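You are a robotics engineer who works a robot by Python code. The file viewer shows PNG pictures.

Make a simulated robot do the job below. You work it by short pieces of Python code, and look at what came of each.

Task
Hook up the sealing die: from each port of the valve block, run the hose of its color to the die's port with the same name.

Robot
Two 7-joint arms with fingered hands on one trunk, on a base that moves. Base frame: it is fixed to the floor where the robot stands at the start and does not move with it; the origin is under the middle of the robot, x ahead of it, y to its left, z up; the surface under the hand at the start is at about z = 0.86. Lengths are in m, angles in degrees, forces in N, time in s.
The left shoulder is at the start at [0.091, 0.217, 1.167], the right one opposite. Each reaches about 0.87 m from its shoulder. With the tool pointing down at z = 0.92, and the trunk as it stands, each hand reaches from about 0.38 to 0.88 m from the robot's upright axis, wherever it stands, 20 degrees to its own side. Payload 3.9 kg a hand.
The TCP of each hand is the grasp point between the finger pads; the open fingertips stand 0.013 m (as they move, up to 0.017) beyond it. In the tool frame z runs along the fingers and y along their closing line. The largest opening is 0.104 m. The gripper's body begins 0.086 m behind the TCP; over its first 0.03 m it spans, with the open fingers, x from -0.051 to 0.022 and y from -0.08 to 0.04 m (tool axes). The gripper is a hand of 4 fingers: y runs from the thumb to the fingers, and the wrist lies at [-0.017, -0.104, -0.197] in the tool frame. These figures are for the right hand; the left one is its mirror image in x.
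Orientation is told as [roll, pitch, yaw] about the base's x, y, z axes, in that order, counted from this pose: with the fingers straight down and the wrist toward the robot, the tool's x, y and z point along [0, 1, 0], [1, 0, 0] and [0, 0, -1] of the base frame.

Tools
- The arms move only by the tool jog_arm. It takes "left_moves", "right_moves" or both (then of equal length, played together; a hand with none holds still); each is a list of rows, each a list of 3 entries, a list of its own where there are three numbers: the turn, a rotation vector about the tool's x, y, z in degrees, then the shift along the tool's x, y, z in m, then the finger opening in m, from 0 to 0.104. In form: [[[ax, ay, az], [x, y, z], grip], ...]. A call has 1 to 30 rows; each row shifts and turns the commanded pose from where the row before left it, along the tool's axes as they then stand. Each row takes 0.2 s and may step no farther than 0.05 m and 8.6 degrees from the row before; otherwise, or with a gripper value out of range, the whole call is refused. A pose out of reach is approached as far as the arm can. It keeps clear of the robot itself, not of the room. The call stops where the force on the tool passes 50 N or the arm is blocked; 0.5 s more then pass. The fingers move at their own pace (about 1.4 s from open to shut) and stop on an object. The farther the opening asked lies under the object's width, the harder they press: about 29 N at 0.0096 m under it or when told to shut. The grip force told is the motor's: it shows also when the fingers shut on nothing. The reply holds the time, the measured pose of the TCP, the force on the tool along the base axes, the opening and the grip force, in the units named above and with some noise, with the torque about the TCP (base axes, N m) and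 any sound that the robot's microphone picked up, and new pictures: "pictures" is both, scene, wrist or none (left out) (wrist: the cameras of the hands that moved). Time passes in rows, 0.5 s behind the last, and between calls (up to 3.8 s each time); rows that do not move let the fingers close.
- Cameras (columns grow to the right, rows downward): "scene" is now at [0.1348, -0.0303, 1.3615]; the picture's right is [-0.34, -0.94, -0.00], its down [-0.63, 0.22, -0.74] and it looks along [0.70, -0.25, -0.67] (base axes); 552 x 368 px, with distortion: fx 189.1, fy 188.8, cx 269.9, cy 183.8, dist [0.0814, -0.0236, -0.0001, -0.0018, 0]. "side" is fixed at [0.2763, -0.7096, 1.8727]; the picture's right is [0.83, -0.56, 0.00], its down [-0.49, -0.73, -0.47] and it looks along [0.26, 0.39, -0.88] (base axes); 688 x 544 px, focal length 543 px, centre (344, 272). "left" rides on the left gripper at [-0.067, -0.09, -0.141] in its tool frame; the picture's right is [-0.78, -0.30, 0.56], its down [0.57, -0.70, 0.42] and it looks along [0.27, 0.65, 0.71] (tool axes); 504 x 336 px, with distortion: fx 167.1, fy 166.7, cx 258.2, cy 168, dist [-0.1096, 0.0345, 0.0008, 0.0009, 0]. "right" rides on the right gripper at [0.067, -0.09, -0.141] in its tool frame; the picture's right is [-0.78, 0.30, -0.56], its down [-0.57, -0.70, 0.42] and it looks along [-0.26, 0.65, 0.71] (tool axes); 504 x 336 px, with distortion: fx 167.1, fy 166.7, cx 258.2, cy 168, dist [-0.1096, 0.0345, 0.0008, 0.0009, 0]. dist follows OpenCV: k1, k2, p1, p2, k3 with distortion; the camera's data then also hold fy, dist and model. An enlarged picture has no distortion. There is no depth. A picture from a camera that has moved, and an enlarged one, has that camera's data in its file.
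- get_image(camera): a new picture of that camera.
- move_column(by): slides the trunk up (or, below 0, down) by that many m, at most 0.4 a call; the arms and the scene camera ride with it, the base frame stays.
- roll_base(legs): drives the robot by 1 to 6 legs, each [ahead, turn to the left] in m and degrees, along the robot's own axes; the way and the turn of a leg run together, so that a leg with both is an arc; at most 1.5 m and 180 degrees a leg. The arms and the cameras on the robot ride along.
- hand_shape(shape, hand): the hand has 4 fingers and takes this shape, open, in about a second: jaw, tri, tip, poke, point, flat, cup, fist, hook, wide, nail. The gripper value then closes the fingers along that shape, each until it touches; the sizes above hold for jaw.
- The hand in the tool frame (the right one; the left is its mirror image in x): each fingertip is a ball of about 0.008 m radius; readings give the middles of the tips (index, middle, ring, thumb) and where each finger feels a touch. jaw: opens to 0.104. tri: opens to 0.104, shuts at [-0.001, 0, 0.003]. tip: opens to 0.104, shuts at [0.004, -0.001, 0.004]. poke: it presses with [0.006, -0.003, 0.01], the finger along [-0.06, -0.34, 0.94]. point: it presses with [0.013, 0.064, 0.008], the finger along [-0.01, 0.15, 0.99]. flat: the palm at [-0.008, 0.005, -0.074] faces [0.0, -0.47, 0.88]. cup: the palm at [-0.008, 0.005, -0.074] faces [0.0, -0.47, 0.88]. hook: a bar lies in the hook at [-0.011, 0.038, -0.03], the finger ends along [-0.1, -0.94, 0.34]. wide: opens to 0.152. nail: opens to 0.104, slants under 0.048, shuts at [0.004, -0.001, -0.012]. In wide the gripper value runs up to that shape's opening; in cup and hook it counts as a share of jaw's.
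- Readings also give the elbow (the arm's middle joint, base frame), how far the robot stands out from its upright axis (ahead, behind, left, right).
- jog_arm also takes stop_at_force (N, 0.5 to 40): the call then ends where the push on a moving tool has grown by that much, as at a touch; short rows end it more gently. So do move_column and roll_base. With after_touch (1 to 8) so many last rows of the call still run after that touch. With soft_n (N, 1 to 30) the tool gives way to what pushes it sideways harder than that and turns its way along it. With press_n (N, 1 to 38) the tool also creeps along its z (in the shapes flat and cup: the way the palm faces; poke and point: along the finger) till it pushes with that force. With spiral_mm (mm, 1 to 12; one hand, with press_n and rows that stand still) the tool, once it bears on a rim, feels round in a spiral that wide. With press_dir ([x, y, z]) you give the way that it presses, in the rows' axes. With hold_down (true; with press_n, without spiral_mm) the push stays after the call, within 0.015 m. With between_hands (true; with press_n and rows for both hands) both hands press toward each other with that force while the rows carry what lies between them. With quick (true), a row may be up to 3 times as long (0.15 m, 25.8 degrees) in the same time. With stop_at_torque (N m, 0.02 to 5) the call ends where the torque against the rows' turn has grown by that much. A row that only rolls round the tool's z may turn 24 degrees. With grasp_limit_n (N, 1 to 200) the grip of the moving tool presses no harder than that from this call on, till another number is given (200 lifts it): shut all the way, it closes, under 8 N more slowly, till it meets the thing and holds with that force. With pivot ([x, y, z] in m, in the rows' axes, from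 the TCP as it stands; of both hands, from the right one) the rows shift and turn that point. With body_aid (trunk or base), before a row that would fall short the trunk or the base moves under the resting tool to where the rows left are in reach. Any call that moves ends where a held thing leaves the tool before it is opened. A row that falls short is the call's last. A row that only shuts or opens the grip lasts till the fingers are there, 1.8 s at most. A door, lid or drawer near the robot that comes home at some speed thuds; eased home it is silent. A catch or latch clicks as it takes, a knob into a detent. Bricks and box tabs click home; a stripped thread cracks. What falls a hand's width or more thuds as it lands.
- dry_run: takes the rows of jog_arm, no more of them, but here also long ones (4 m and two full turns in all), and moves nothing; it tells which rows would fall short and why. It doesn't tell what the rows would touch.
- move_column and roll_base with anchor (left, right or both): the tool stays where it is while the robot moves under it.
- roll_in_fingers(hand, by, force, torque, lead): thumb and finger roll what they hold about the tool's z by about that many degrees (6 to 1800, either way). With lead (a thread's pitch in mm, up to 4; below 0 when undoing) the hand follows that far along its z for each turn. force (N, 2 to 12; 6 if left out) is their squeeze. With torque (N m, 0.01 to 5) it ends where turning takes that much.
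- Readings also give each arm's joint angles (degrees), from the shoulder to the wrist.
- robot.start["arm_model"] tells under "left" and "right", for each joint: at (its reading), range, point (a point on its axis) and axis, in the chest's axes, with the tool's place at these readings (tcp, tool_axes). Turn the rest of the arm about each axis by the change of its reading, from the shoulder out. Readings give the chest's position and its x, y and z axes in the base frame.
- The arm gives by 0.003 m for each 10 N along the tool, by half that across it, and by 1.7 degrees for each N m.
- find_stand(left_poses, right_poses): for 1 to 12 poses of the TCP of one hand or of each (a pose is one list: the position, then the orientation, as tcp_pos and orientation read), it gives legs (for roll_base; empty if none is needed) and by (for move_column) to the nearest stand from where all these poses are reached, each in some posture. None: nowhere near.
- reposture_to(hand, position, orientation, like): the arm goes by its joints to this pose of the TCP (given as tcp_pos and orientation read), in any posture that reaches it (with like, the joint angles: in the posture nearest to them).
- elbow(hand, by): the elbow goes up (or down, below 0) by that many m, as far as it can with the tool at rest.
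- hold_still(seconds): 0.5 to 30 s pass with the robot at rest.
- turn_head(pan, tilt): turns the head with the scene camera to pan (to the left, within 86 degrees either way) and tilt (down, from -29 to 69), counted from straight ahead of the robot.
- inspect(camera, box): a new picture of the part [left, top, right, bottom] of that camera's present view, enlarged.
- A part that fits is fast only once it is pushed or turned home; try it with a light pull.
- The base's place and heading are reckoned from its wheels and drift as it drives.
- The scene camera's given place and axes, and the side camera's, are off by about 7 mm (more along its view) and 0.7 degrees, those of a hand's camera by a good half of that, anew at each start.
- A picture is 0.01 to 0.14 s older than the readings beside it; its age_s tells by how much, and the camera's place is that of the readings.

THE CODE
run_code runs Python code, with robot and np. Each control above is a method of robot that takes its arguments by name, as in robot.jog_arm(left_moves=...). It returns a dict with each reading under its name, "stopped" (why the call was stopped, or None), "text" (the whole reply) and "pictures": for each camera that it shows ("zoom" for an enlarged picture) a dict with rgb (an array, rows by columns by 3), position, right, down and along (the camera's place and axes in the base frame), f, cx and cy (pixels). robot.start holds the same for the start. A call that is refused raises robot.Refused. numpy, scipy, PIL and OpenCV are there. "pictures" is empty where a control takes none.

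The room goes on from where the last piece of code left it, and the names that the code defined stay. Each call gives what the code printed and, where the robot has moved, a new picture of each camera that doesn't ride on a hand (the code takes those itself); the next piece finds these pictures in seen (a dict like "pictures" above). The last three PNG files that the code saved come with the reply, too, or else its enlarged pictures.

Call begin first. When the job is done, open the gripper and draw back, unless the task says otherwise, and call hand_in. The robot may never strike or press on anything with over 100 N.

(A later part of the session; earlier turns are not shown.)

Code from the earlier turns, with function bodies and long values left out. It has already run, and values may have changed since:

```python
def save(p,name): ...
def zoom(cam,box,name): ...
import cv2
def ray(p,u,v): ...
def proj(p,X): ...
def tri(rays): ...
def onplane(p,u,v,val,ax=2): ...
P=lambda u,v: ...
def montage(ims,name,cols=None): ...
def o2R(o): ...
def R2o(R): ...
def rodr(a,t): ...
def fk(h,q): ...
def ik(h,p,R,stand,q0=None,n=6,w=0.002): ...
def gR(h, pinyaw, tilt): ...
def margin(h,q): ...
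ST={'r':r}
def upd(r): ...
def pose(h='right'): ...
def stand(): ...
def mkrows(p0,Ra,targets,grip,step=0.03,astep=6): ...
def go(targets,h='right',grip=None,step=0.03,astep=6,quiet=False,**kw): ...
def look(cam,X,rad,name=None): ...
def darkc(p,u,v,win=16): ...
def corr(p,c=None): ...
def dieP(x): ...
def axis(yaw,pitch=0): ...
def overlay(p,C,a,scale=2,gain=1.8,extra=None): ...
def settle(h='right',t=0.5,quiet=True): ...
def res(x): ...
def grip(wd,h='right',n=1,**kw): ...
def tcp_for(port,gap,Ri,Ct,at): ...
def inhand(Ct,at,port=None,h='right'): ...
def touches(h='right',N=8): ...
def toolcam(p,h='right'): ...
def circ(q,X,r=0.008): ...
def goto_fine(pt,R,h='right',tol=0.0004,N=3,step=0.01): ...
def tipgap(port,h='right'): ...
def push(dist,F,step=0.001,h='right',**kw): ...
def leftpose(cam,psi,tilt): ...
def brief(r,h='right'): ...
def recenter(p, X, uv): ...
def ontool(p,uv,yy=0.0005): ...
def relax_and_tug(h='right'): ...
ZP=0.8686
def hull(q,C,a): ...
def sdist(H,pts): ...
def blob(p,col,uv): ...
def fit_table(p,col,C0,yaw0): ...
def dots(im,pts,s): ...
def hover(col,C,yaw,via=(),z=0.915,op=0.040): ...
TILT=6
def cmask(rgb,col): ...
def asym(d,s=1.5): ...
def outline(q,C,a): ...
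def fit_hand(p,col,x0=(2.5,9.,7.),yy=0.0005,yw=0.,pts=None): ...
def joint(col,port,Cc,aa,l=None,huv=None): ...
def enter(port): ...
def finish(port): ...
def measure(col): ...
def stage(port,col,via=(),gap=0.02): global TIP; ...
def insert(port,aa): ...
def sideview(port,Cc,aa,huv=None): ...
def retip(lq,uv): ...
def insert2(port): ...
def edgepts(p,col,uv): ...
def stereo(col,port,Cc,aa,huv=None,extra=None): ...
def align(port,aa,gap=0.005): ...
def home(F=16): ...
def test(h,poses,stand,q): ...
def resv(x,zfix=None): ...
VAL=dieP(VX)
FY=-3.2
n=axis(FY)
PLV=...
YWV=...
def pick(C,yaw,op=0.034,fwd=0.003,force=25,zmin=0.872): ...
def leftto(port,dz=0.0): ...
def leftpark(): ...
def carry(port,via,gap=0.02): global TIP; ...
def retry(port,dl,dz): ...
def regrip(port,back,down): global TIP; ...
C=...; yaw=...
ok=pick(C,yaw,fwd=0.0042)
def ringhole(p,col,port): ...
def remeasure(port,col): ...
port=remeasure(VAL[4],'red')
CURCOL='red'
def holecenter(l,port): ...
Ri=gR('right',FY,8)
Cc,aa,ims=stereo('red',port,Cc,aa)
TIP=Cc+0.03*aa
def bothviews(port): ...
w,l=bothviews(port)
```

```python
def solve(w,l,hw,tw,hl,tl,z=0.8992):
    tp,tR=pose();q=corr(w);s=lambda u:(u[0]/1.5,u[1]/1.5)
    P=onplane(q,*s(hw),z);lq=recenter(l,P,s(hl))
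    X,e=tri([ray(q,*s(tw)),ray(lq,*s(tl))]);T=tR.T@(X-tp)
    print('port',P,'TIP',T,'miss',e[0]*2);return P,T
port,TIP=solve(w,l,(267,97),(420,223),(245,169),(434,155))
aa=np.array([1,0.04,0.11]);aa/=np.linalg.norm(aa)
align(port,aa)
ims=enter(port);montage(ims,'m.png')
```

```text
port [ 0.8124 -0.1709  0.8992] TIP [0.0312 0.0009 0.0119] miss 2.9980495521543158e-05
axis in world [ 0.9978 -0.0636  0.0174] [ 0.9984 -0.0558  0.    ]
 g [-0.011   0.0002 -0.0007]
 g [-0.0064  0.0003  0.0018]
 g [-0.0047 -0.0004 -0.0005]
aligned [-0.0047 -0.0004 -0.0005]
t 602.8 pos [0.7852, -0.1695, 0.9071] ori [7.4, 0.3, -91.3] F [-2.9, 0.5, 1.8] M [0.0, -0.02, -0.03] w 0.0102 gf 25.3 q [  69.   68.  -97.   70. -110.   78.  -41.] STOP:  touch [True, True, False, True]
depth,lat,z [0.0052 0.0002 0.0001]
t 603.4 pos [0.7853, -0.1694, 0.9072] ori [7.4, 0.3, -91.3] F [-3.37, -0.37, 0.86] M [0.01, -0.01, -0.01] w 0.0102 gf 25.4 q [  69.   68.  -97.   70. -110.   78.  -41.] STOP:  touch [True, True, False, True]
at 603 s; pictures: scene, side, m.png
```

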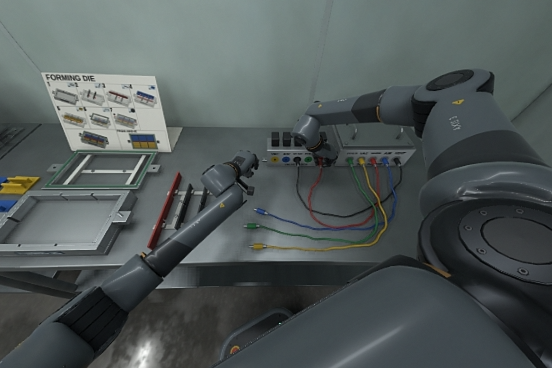

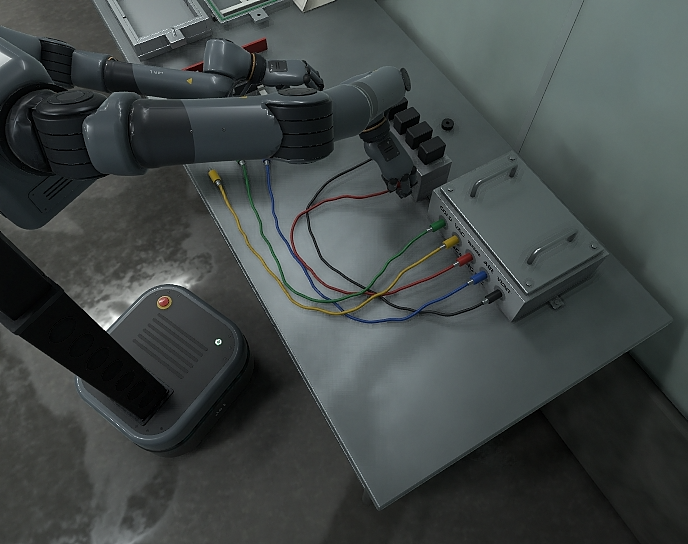

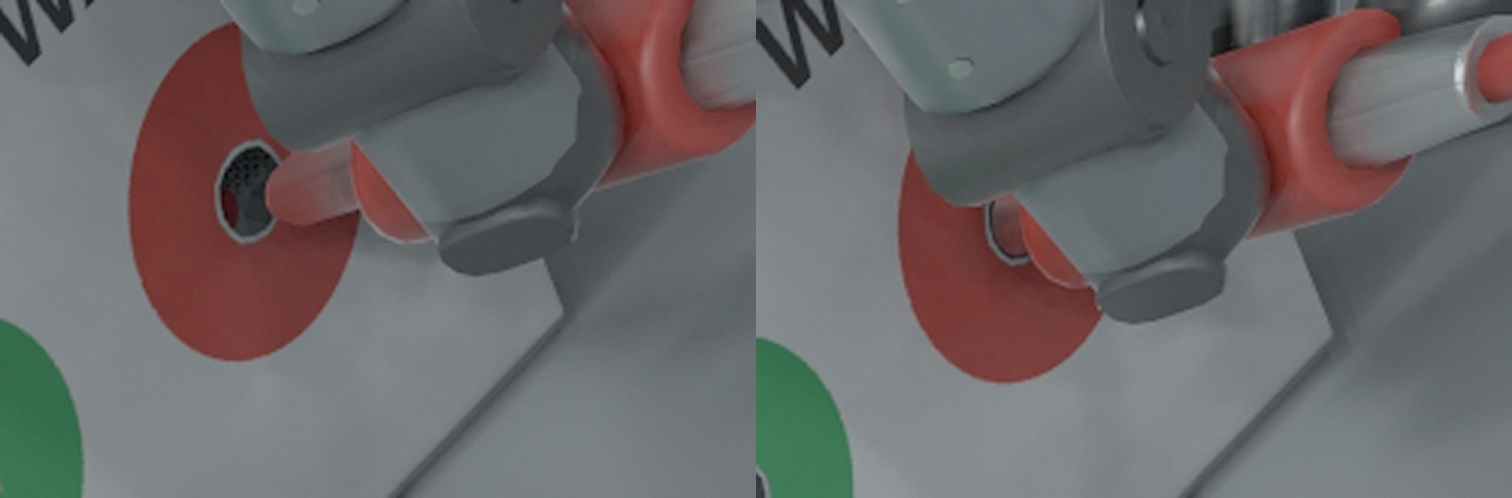

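```python
if home(): montage(finish(port),'m.png')
else:
    l=look('left',port-0.018*n,0.035);montage([overlay(l,None,None,1.5)],'m.png')
```

```text
t 607.5 pos [0.7979, -0.1711, 0.9077] ori [6.9, 0.1, -91.3] F [-17.0, -0.1, 1.0] M [0.01, 0.0, -0.14] w 0.0098 gf 24.9 q [  69.   66.  -97.   65. -110.   78.  -44.] STOP:  touch [True, True, False, True]
   heard snap
depth,lat,z [ 0.0179 -0.0007  0.0004]
heard snap
relaxed -1.6901430124545906 [ 0.0157 -0.0005  0.0013]
t 616.8 pos [0.7949, -0.1701, 0.9085] ori [7.4, 0.4, -91.0] F [-0.7, -2.2, 1.0] M [-0.01, -0.04, 0.03] w 0.0102 gf 25.0 q [  69.   67.  -97.   67. -110.   78.  -42.] STOP: stopped in row 6 (right hand): the force on the tool changed by as muc touch [True, True, False, True]
depth,lat,z [0.015  0.0003 0.0015]
pull -0.030561946969725317 None
t 618.8 pos [0.795, -0.1701, 0.9085] ori [7.4, 0.4, -91.1] F [0.8, -1.1, 1.4] M [-0.02, -0.04, -0.02] w 0.0102 gf 24.9 q [  69.   67.  -97.   67. -110.   78.  -42.] STOP: stopped in row 4 (right hand): the force on the tool changed by as muc touch [True, True, False, True]
depth,lat,z [0.0151 0.0003 0.0015]
pull 0.47770384817145534 [0.015  0.0002 0.0015] None
t 621.5 pos [0.7952, -0.1702, 0.908] ori [7.4, 0.4, -91.1] F [-0.02, -0.26, 0.62] M [-0.02, -0.01, -0.01] w 0.027 gf 0.0 q [  69.   67.  -97.   67. -110.   78.  -42.] STOP:  touch []
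t 623.7 pos [0.7833, -0.169, 0.939] ori [7.5, 0.4, -91.1] F [-0.2, 0.6, 0.8] M [0.01, -0.02, -0.03] w 0.027 gf 0.0 q [  72.   72.  -96.   74. -110.   81.  -41.] STOP:  touch []
at 627 s; pictures: scene, side, m.png
```

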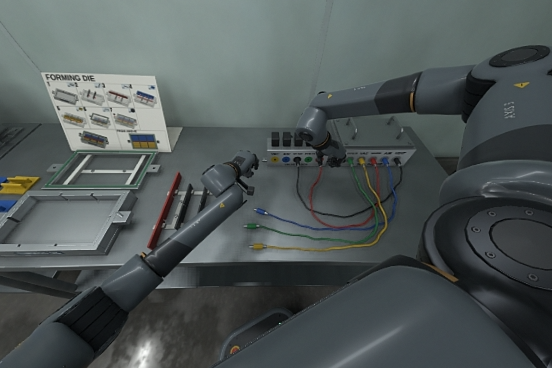

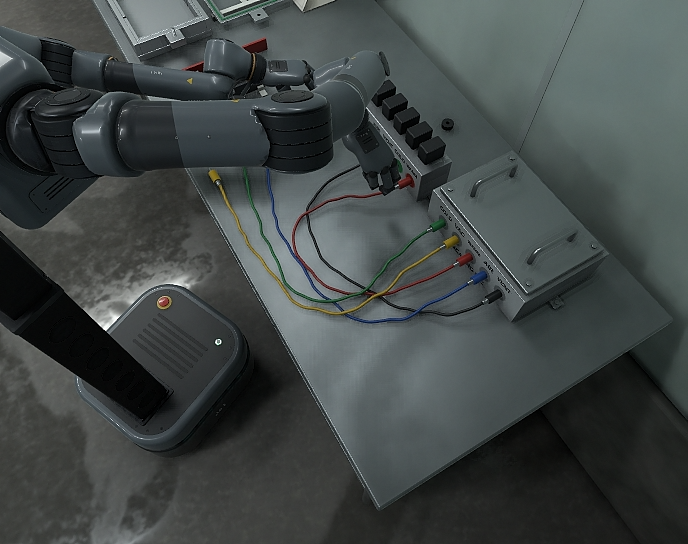

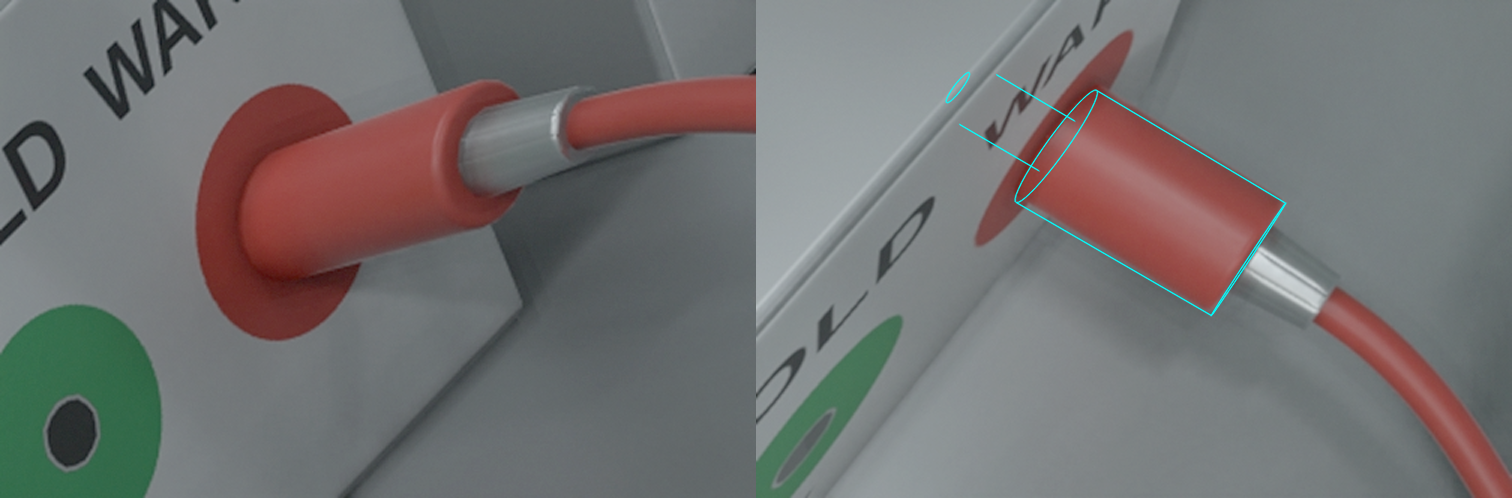

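```python
leftpark();settle(t=1)
def scene_plugs():
    s=zoom('scene',[225,140,345,260],'sc');return s
s=scene_plugs()
def locate(s,col,near):
    m=cv2.morphologyEx(cmask(s['rgb'],col),cv2.MORPH_OPEN,np.ones((9,9),np.uint8));nn,lab,st,c=cv2.connectedComponentsWithStats(m)
    Ps=[onplane(s,*c[k],ZP) for k in range(1,nn)];k=int(np.argmin([np.linalg.norm(P-near) for P in Ps]))
    ys,xs=np.nonzero(lab==k+1);Q=np.array([onplane(s,x,y,ZP)[:2] for x,y in zip(xs[::5],ys[::5])]);u=np.linalg.svd(Q-Q.mean(0))[2][0];u*=np.sign(u[1])
    return Ps[k],np.degrees(np.arctan2(u[1],u[0]))
for k in ('blue','green','yellow'): print(k,locate(s,k,PLV[k]),PLV[k],YWV[k])
```

```text
t 631.4 pos [0.6389, 0.5207, 1.1214] ori [-0.2, -25.0, -4.9] F [-0.2, 0.5, -0.4] M [0.01, -0.03, 0.0] w 0.0103 gf 0.0 q [ 27.  68. -30. 114.  50. -36.  26.] STOP:  touch []
blue (array([0.5976, 0.0978, 0.8686]), np.float64(58.97048471242799)) [0.5892 0.0952 0.8686] 84.83031170462624
green (array([0.5401, 0.1325, 0.8686]), np.float64(83.57494466236427)) [0.533  0.1238 0.8686] 83.57847832311556
yellow (array([0.4648, 0.1116, 0.8686]), np.float64(85.55407449697732)) [0.4603 0.107  0.8686] 83.76304087843629
at 632 s; pictures: scene, side, sc.png
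```

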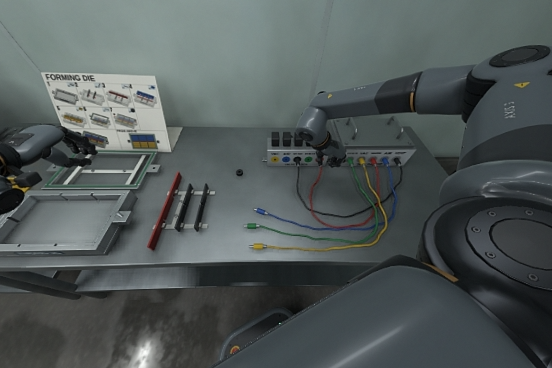

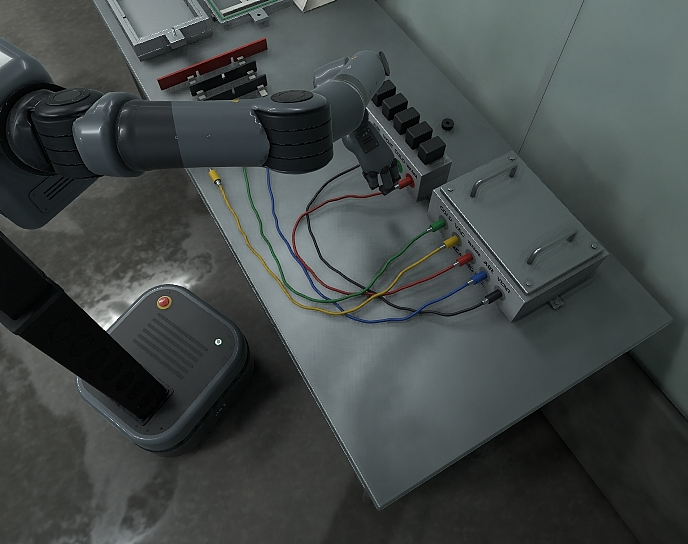

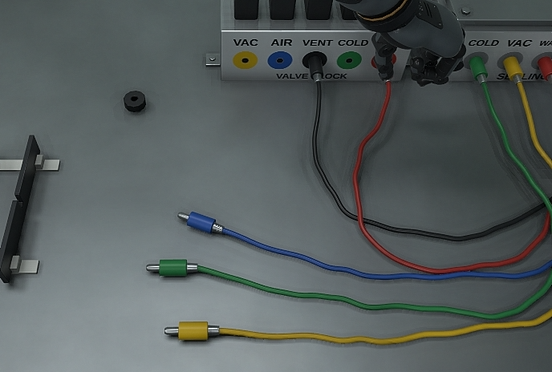

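```python
C,yaw,im=hover('blue',np.array([0.591,0.090,ZP]),62,via=[([0.68,-0.08,0.99],gR('right',20,TILT)),([0.59,0.07,0.96],gR('right',55,TILT))],op=0.036)
montage([im],'m.png')
```

```text
t 636.5 pos [0.5784, 0.0917, 0.9144] ori [5.7, -0.1, -28.2] F [-1.1, -0.4, -0.3] M [0.01, -0.03, 0.02] w 0.0351 gf 0.0 q [  77.   55. -100.  117. -136.   86.  -39.] STOP:  touch []
table fit [591.0895  90.0797  65.7337] rms 0.6818915464787654
at 638 s; pictures: scene, side, m.png
```

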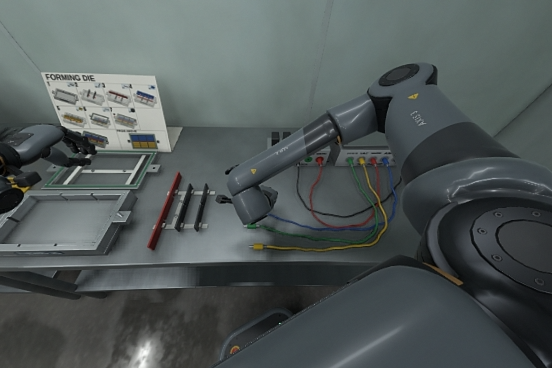

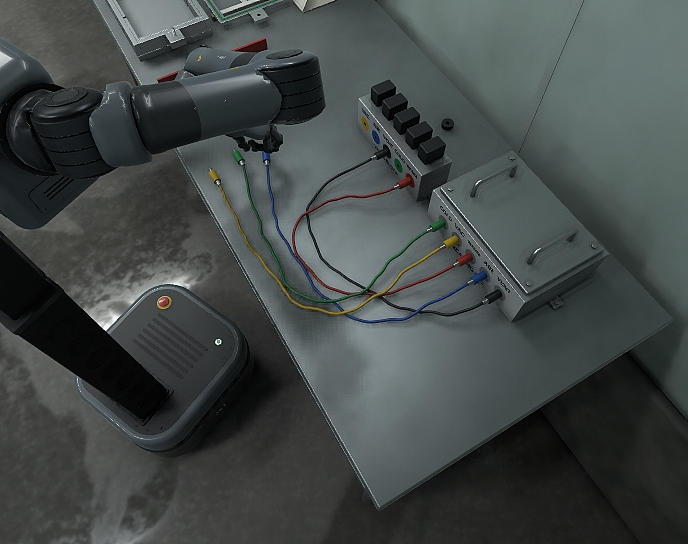

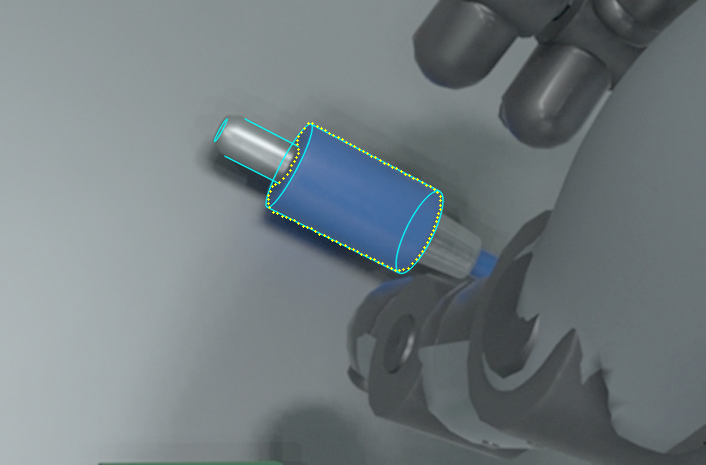

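```python
def prep(port,col,via,dz=0.0):
    global TIP,CURCOL
    CURCOL=col
    carry(port,via)
    port=remeasure(port,col)
    Cc,aa,im=measure(col);TIP=Cc+0.03*aa
    leftto(port,dz)
    Ri=gR('right',FY,8)
    go([(port-0.022*n-Ri@TIP,Ri)],step=0.004,stop_at_force=5);settle(t=2)
    w,l=bothviews(port);print(TIP,aa,ST['r']['right_fingertips'])
    return port,Cc,aa,w,l
ok=pick(C,yaw,fwd=0.004,op=0.032)
if ok:
    port,Cc,aa,w,l=prep(VAL[1].copy(),'blue',[([0.63,0.06,0.97],gR('right',50,7)),([0.70,0.0,0.98],gR('right',20,7))],dz=0.01)
```

```text
t 644.9 pos [0.5885, 0.0875, 0.874] ori [6.1, 0.2, -24.0] F [0.1, -0.3, 0.7] M [0.01, -0.03, -0.03] w 0.0329 gf 0.1 q [  75.   53. -104.  113. -141.   79.  -40.] STOP: stopped in row 8 (right hand): the force on the tool changed by as muc touch [False, True, False, False]
xy err [ 0.0009 -0.001 ]
t 646.8 pos [0.5885, 0.0875, 0.8739] ori [6.2, 0.2, -24.0] F [0.26, -0.23, 0.89] M [0.02, -0.02, -0.01] w 0.0213 gf 1.2 q [  75.   53. -104.  113. -141.   79.  -40.] STOP:  touch []
t 648.2 pos [0.5887, 0.0875, 0.8742] ori [6.2, 0.2, -24.0] F [0.2, -0.18, 0.7] M [0.02, -0.02, -0.01] w 0.0144 gf 25.2 q [  75.   54. -104.  113. -141.   79.  -40.] STOP:  touch [True, True, False, True]
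t 649.9 pos [0.5874, 0.0868, 0.9134] ori [6.2, 0.2, -24.0] F [0.9, 0.0, -0.2] M [-0.02, 0.02, -0.01] w 0.0143 gf 25.0 q [  79.   58. -102.  118. -137.   81.  -42.] STOP:  touch [True, True, False, True]
t 654.6 pos [0.7412, -0.0227, 0.9355] ori [8.1, -0.2, -93.5] F [-0.3, 0.3, -0.2] M [0.04, 0.04, -0.02] w 0.0143 gf 24.9 q [  74.   56.  -92.   76. -109.   94.  -25.] STOP:  touch [True, True, False, True]
port [ 0.822  -0.0262  0.8992] -> [ 0.8215 -0.0267  0.8992] [402.0438 198.1622]
tips [[0.0069, 0.0135, 0.0033], [-0.0107, 0.0145, 0.003], [-0.0006, -0.0129, 0.0022]]
yy 0.0005250000000000003
hand fit [3.5631 8.7256 4.7207] inliers 0.54
t 660.4 pos [0.7443, 0.2563, 0.9524] ori [0.0, -25.1, -24.8] F [0.2, 0.1, -0.3] M [0.01, -0.02, -0.02] w 0.0103 gf 0.0 q [ 39.  26. -54.  84.  31. -27.  17.] STOP:  touch []
t 662.7 pos [0.7656, -0.0237, 0.907] ori [8.0, 0.0, -93.3] F [0.2, -0.5, 0.2] M [0.0, 0.03, 0.02] w 0.0137 gf 24.9 q [  72.   51.  -92.   66. -110.   91.  -29.] STOP:  touch [True, True, False, True]
[0.0335 0.0005 0.0112] [0.9966 0.     0.0823] [[0.008, 0.0135, 0.0037], [-0.0114, 0.0144, 0.0027], [-0.03, -0.0046, -0.064], [-0.0004, -0.0127, 0.0023]]
at 665 s; pictures: scene, side, m.png
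```

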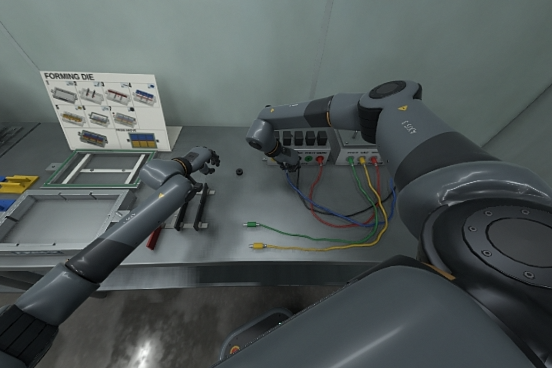

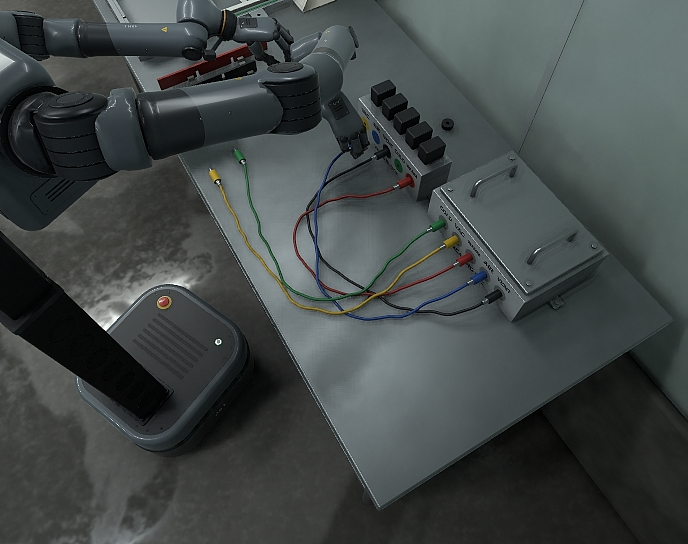

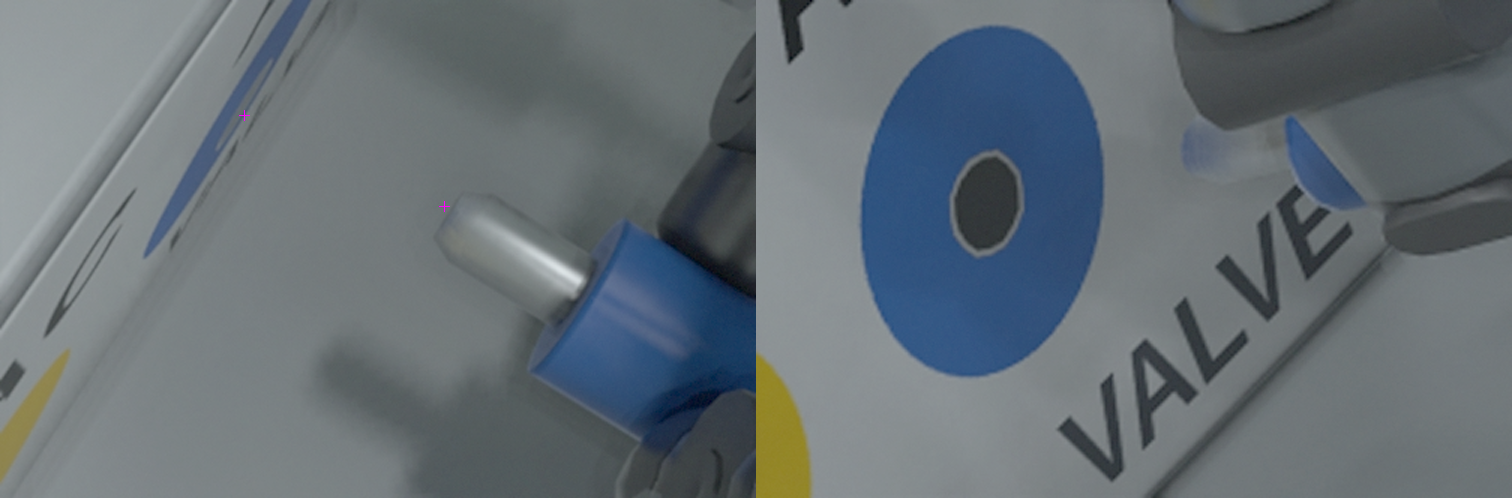

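```python
port,TIP=solve(w,l,(245,105),(447,214),(230,203),(444,148))
aa=np.array([1,0.0,0.10]);aa/=np.linalg.norm(aa)
align(port,aa)
ims=enter(port);montage(ims,'m.png')
```

```text
port [ 0.8219 -0.0277  0.8992] TIP [0.0323 0.0014 0.0134] miss 4.7206740615793575e-05
axis in world [ 0.9982 -0.0558  0.0225] [ 0.9984 -0.0558  0.    ]
 g [-0.0107 -0.0002 -0.    ]
 g [-0.0072  0.0009  0.0012]
 g [-0.0057  0.0008 -0.0012]
aligned [-0.0044  0.0022  0.0016]
t 676.4 pos [0.7967, -0.0246, 0.9081] ori [7.0, 0.1, -93.3] F [-4.3, 0.7, 0.0] M [0.01, 0.03, 0.03] w 0.0138 gf 25.5 q [  72.   47.  -92.   55. -110.   90.  -36.] STOP:  touch [True, True, False, True]
depth,lat,z [ 0.0084  0.0002 -0.0005]
t 677.0 pos [0.7966, -0.0245, 0.9082] ori [7.0, 0.1, -93.3] F [-3.92, -0.3, 0.1] M [0.0, -0.01, -0.07] w 0.0138 gf 24.5 q [  72.   47.  -92.   55. -110.   90.  -36.] STOP:  touch [True, True, False, True]
at 677 s; pictures: scene, side, m.png
```

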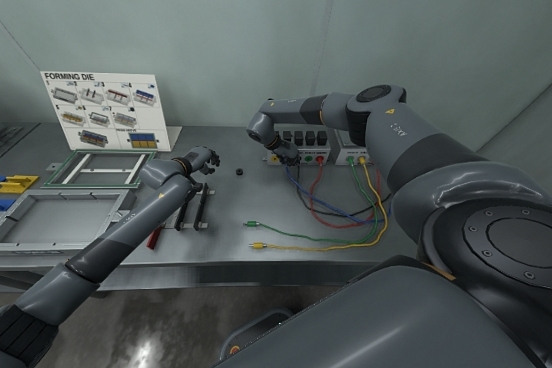

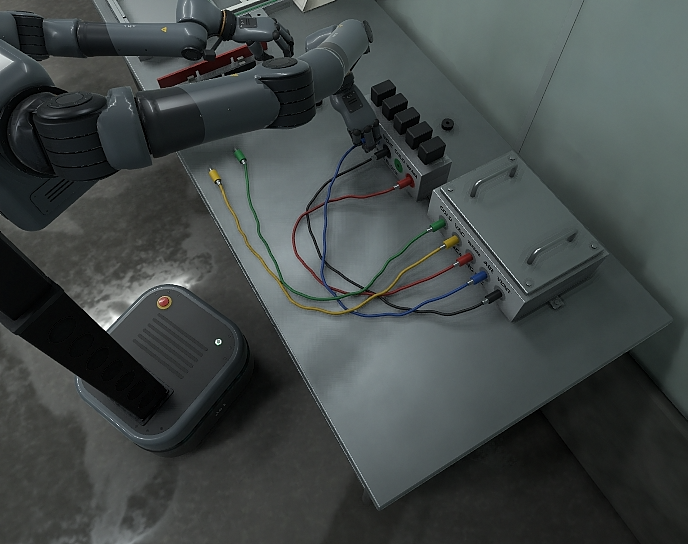

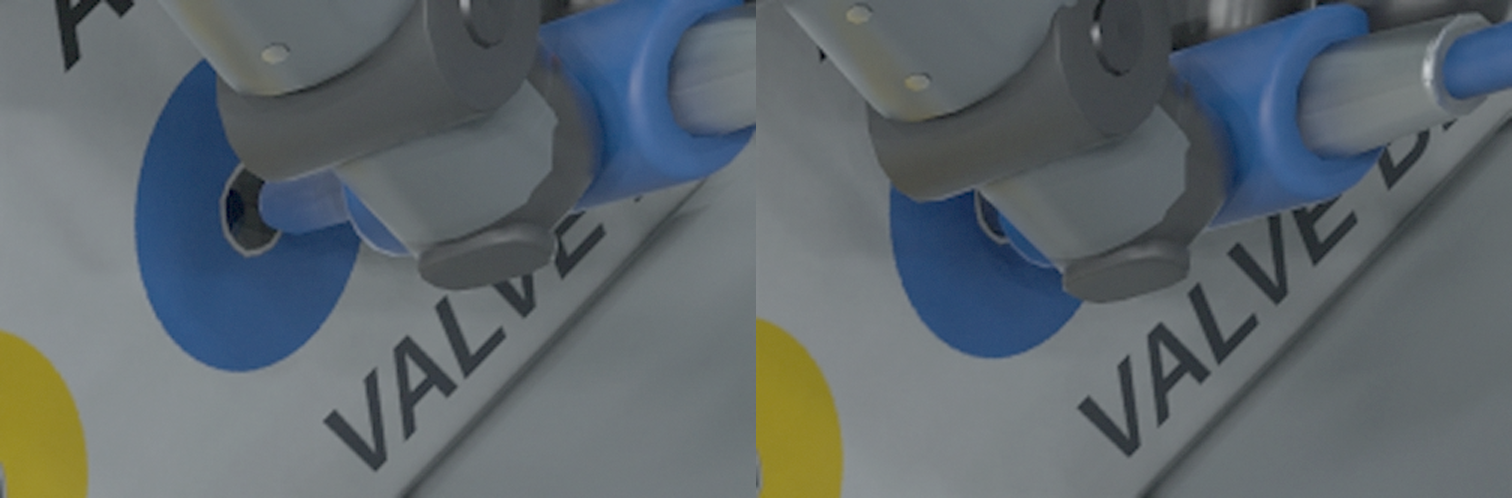

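```python
ims=regrip(port,0.0005,0.005)
if home(): ims+=finish(port)
montage(ims,'m.png',2)
```

```text
t 679.1 pos [0.7968, -0.0244, 0.9079] ori [7.1, 0.2, -93.3] F [-0.65, -0.16, 0.35] M [0.0, 0.02, 0.05] w 0.0281 gf 0.1 q [  72.   47.  -92.   56. -110.   90.  -36.] STOP:  touch []
t 680.6 pos [0.796, -0.0253, 0.9032] ori [7.1, 0.1, -93.3] F [-0.2, 0.0, -0.8] M [-0.01, 0.03, 0.02] w 0.0281 gf 0.1 q [  72.   47.  -92.   55. -110.   89.  -36.] STOP:  touch []
t 683.4 pos [0.7961, -0.0255, 0.9036] ori [7.1, 0.2, -93.3] F [0.0, -0.63, 0.05] M [0.03, -0.05, -0.01] w 0.0122 gf 25.9 q [  72.   47.  -92.   55. -110.   89.  -36.] STOP:  touch [True, True, False, True]
t 684.2 pos [0.7961, -0.0255, 0.9036] ori [7.1, 0.2, -93.3] F [-0.21, -0.63, 0.4] M [-0.02, -0.02, 0.0] w 0.0122 gf 25.4 q [  72.   47.  -92.   55. -110.   89.  -36.] STOP:  touch [True, True, False, True]
TIP [0.0333 0.0004 0.009 ] [[0.008, 0.0141, 0.0043], [-0.0119, 0.0128, 0.0035], [-0.0296, -0.0047, -0.0639], [-0.0002, -0.0139, 0.0026]]
t 688.2 pos [0.8039, -0.0259, 0.9037] ori [6.3, -0.1, -93.5] F [-5.6, -2.3, 0.0] M [0.01, -0.02, 0.08] w 0.0121 gf 26.2 q [  72.   45.  -92.   51. -110.   89.  -39.] STOP: stopped in row 18 (right hand): the force on the tool changed by as mu touch [True, True, False, True]
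   heard snap
depth,lat,z [ 0.0161  0.0002 -0.0008]
heard snap
relaxed -1.389303963329284 [ 0.0153  0.0005 -0.0007]
t 694.1 pos [0.8028, -0.0257, 0.9034] ori [6.9, -0.1, -92.8] F [-0.2, -2.3, 0.4] M [-0.01, 0.01, 0.02] w 0.0121 gf 25.5 q [  72.   46.  -92.   53. -110.   89.  -38.] STOP: stopped in row 6 (right hand): the force on the tool changed by as muc touch [True, True, False, True]
depth,lat,z [ 0.015   0.0008 -0.0007]
pull 0.41978936375507975 None
t 696.0 pos [0.8027, -0.0259, 0.9033] ori [6.9, -0.1, -92.8] F [1.0, 0.3, 1.4] M [0.0, -0.02, 0.04] w 0.0122 gf 25.7 q [  72.   46.  -92.   53. -110.   89.  -38.] STOP: stopped in row 4 (right hand): the force on the tool changed by as muc touch [True, True, False, True]
depth,lat,z [ 0.0149  0.0006 -0.0008]
pull 1.0752840513016981 [ 0.0149  0.0006 -0.0008] None
t 699.2 pos [0.8032, -0.0249, 0.9046] ori [7.0, -0.1, -92.9] F [-0.29, -0.1, 0.21] M [0.04, 0.01, -0.02] w 0.0257 gf 0.2 q [  72.   46.  -92.   53. -110.   89.  -38.] STOP:  touch [False, True, False, False]
t 701.5 pos [0.7909, -0.0252, 0.9345] ori [7.1, -0.1, -92.9] F [0.0, 0.4, -0.2] M [-0.03, 0.01, 0.02] w 0.0263 gf 0.0 q [  74.   51.  -92.   61. -109.   92.  -36.] STOP:  touch []
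at 705 s; pictures: scene, side, m.png
```

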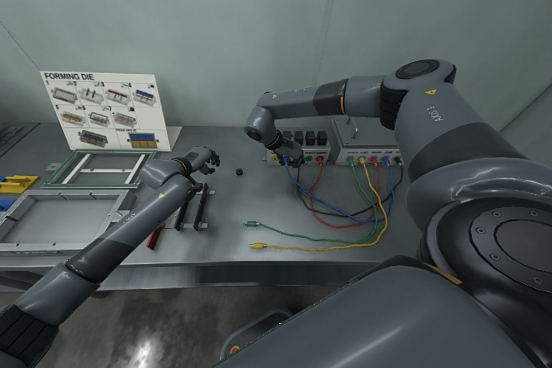

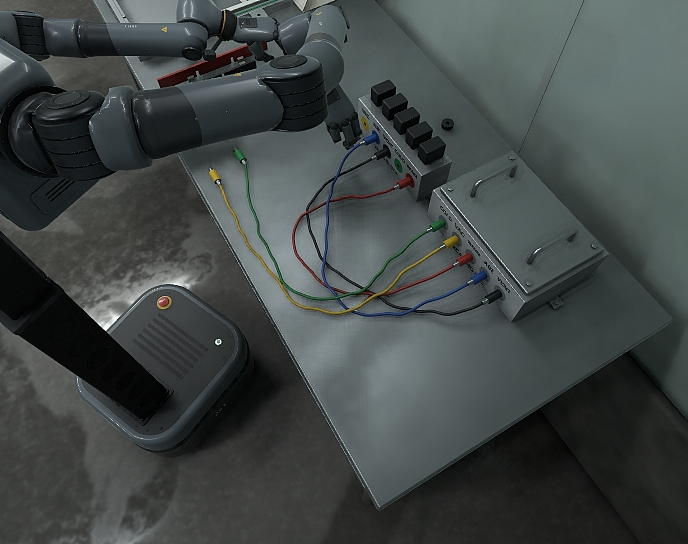

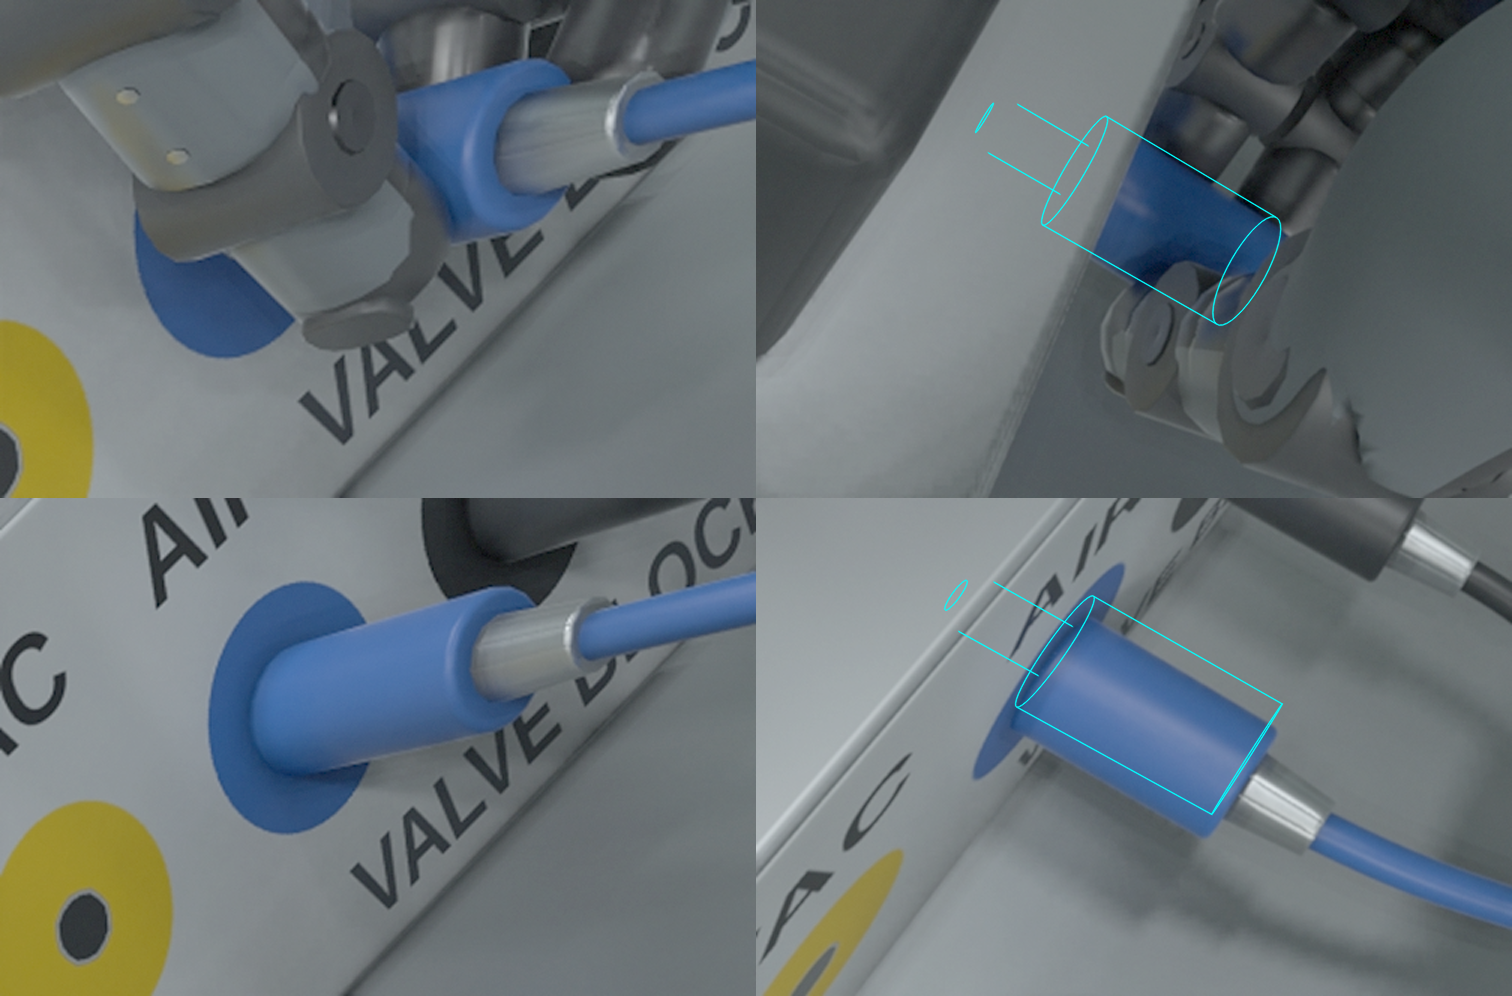

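```python
leftpark();settle(t=1)
s=look('scene',[[0.46,0.11,0.87],[0.6,0.13,0.87]],0.08)
Cg,yg=locate(s,'green',PLV['green']);print(Cg,yg)
C,yaw,im=hover('green',Cg+[-0.0065,-0.0078,0],yg+2,via=[([0.66,0.04,0.98],gR('right',30,TILT)),([0.55,0.11,0.96],gR('right',yg,TILT))],op=0.036)
montage([im],'m.png')
```

```text
t 708.0 pos [0.6395, 0.52, 1.1196] ori [-0.1, -25.2, -5.2] F [0.3, 0.4, 0.2] M [0.0, 0.03, -0.01] w 0.0103 gf 0.0 q [ 26.  67. -28. 114.  50. -37.  25.] STOP:  touch []
[0.5454 0.1318 0.8686] 84.90281684801926
t 713.5 pos [0.5295, 0.1224, 0.9154] ori [5.7, -0.1, -3.4] F [-0.2, 0.5, 0.1] M [-0.01, 0.05, -0.01] w 0.035 gf 0.1 q [  79.   54. -102.  127. -146.   80.  -50.] STOP:  touch []
table fit [539.9766 123.1194  86.4497] rms 0.5986791405227461
at 715 s; pictures: scene, side, m.png
```

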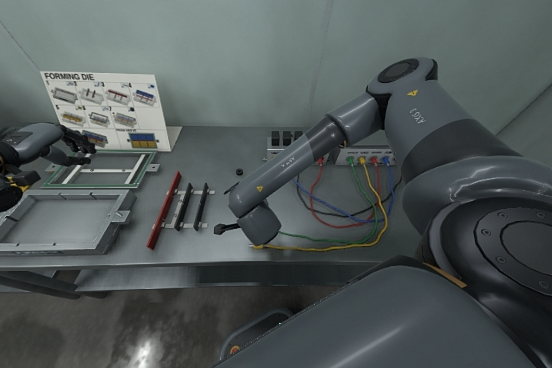

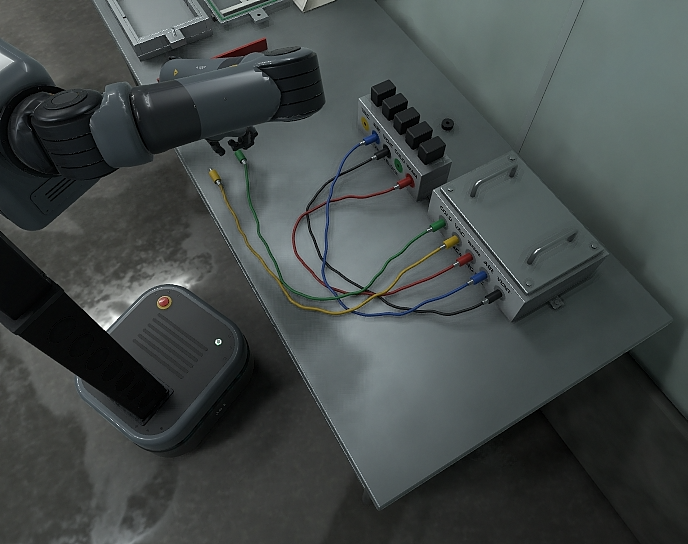

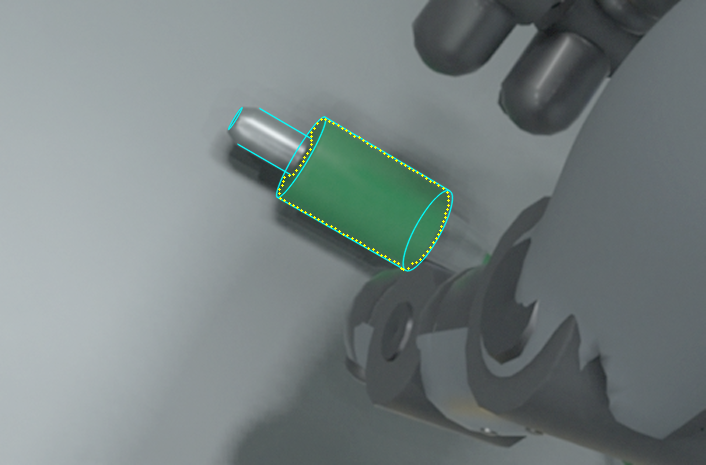

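```python
ok=pick(C,yaw,fwd=0.004,op=0.034)
if ok:
    port,Cc,aa,w,l=prep(VAL[3].copy(),'green',[([0.58,0.09,1.0],gR('right',70,7)),([0.68,0.0,1.04],gR('right',40,7)),([0.735,-0.10,1.03],gR('right',5,7))],dz=0.015)
```

```text
t 721.9 pos [0.539, 0.1171, 0.8743] ori [5.8, -0.2, -3.4] F [0.2, 0.5, 2.0] M [-0.02, -0.01, 0.0] w 0.0342 gf 0.1 q [  76.   52. -106.  121. -150.   76.  -48.] STOP:  touch [False, True, False, False]
xy err [0.0004 0.002 ]
t 723.6 pos [0.5394, 0.1188, 0.8732] ori [5.8, -0.2, -3.4] F [0.28, -0.07, 1.15] M [0.01, 0.0, 0.01] w 0.023 gf 0.0 q [  76.   52. -106.  121. -150.   76.  -48.] STOP:  touch [False, True, False, False]
t 725.4 pos [0.5398, 0.1188, 0.8736] ori [5.8, -0.2, -3.4] F [0.62, -0.14, 2.64] M [-0.02, -0.02, -0.03] w 0.0114 gf 25.0 q [  76.   52. -106.  121. -150.   76.  -48.] STOP:  touch [True, True, False, True]
t 727.2 pos [0.5403, 0.1174, 0.9135] ori [5.8, -0.2, -3.4] F [-0.5, 0.7, -0.7] M [0.05, 0.05, -0.02] w 0.0112 gf 17.7 q [  80.   56. -104.  126. -145.   77.  -50.] STOP:  touch [True, True, False, True]
t 736.1 pos [0.7334, -0.1181, 0.9313] ori [8.0, 0.2, -93.1] F [0.6, 0.6, -0.1] M [0.0, -0.01, -0.02] w 0.0113 gf 17.6 q [  74.   71.  -98.   85. -110.   86.  -28.] STOP:  touch [True, True, False, True]
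port [ 0.8167 -0.1237  0.8992] -> [ 0.8156 -0.1218  0.8992] [396.2791 221.2462]
tips [[0.0081, 0.013, 0.0037], [-0.0103, 0.0131, 0.0041], [0.0001, -0.0143, 0.0022]]
yy -0.0006274999999999996
hand fit [ 4.5752  8.863  15.6573] inliers 0.51
t 742.6 pos [0.7408, 0.1644, 0.9527] ori [0.0, -25.1, -24.9] F [0.4, -0.1, 0.1] M [0.0, 0.0, -0.01] w 0.0103 gf 0.0 q [ 38.  16. -56.  82.  15. -31.  29.] STOP:  touch []
t 744.7 pos [0.7576, -0.1196, 0.9119] ori [7.9, 0.2, -93.1] F [0.2, -0.2, 0.0] M [-0.01, 0.02, 0.02] w 0.0113 gf 17.5 q [  72.   66.  -98.   77. -110.   84.  -32.] STOP:  touch [True, True, False, True]
[ 0.0335 -0.0006  0.017 ] [0.9629 0.     0.2699] [[0.0081, 0.013, 0.0037], [-0.0103, 0.0131, 0.0041], [-0.03, -0.0043, -0.0642], [0.0001, -0.0143, 0.0022]]
at 747 s; pictures: scene, side, m.png
```

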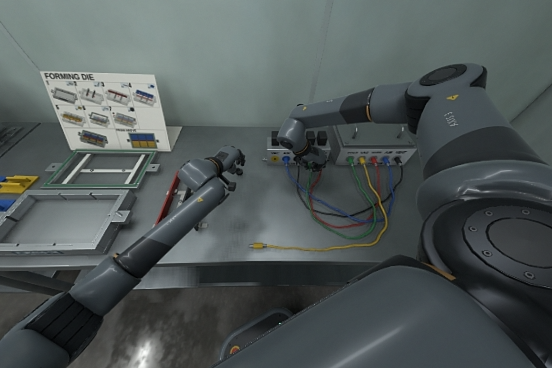

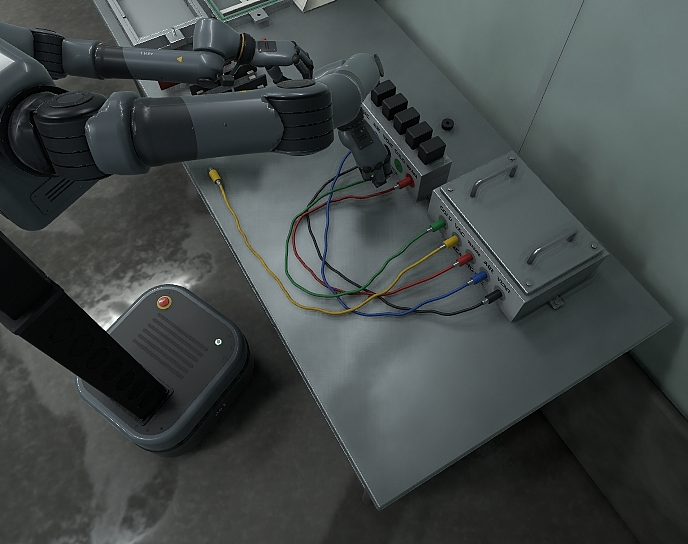

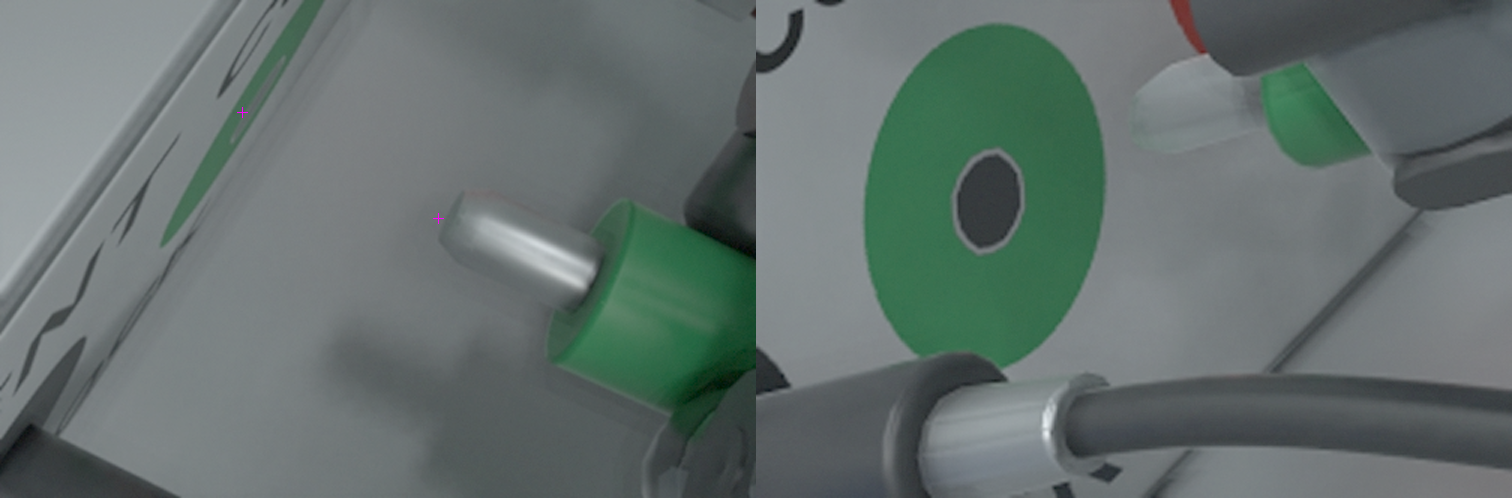

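```python
_,SH=solve(w,l,(258,99),(590,279),(232,201),(561,78))
port,TIP=solve(w,l,(258,99),(452,211),(232,201),(391,120))
aa=TIP-SH;print(np.linalg.norm(aa));aa/=np.linalg.norm(aa);print(aa)
def fit_hand_free(col):
    tp,tR=pose();w2=look('right',tp+tR@np.array([0.012,0,0.01]),0.03);l2=look('left',port-0.025*n,0.045)
    return w2,recenter(l2,port,ringhole(l2,col,port))
w2,l2=fit_hand_free('green');tp,tR=pose();Cc=TIP-0.03*aa
montage([overlay(toolcam(w2),Cc,aa,1.5),overlay(l2,tp+tR@Cc,tR@aa,1.5)],'m.png')
```

```text
port [ 0.8149 -0.1239  0.8992] TIP [ 0.0184 -0.0016  0.0095] miss 0.000678674577037664
port [ 0.8149 -0.1239  0.8992] TIP [ 0.0338 -0.0028  0.0108] miss 0.00010483714029171645
0.015532121101489785
[ 0.9933 -0.0777  0.0858]
at 747 s; pictures: m.png
```

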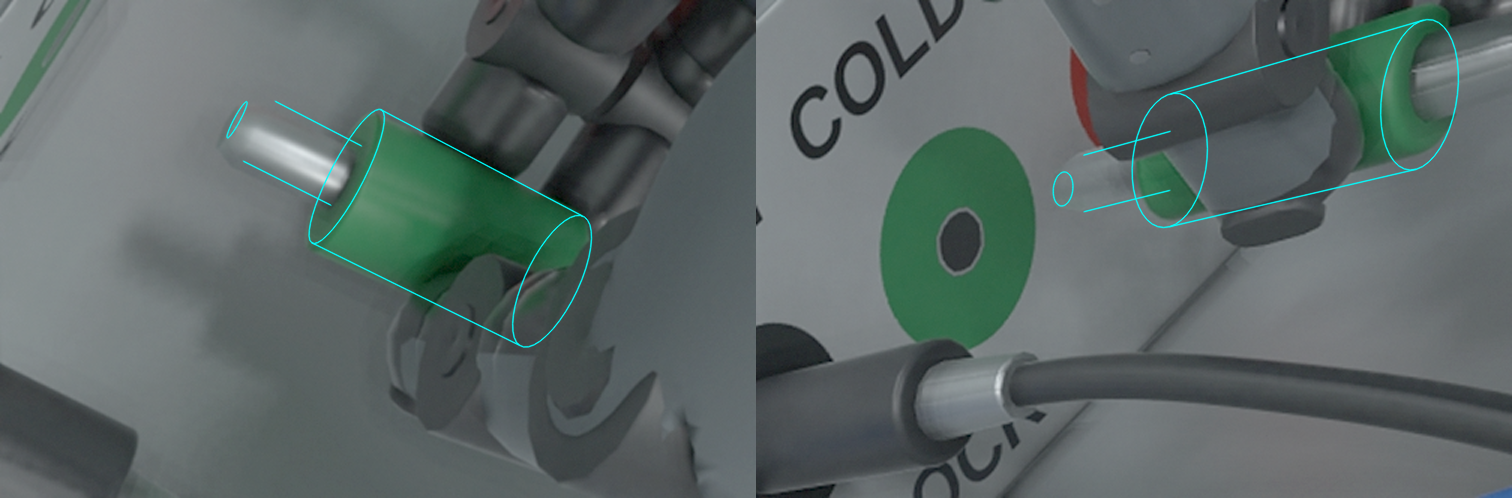

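```python
TIP=TIP+np.array([0.0002,-0.0008,0])
aa=np.array([1,-0.10,0.125]);aa/=np.linalg.norm(aa)
align(port,aa)
ims=enter(port);montage(ims,'m.png')
```

```text
axis in world [ 0.9992 -0.0367  0.0174] [ 0.9984 -0.0558  0.    ]
 g [-0.0095 -0.0007  0.0002]
 g [-0.0095  0.0009 -0.0008]
 g [-0.0047 -0.0001  0.0018]
aligned [-0.0026  0.0002 -0.0011]
t 758.1 pos [0.7866, -0.1238, 0.9052] ori [8.1, -0.3, -98.1] F [-3.8, -2.3, 1.1] M [0.03, -0.01, -0.07] w 0.0106 gf 24.9 q [  71.   60.  -97.   64. -108.   85.  -34.] STOP:  touch [True, True, False, True]
depth,lat,z [ 0.0071 -0.0009  0.    ]
t 758.8 pos [0.7866, -0.1237, 0.9053] ori [8.1, -0.3, -98.1] F [-3.75, -0.58, 0.34] M [0.0, -0.01, -0.07] w 0.0106 gf 25.3 q [  71.   60.  -97.   64. -108.   85.  -34.] STOP:  touch [True, True, False, True]
at 759 s; pictures: scene, side, m.png
```

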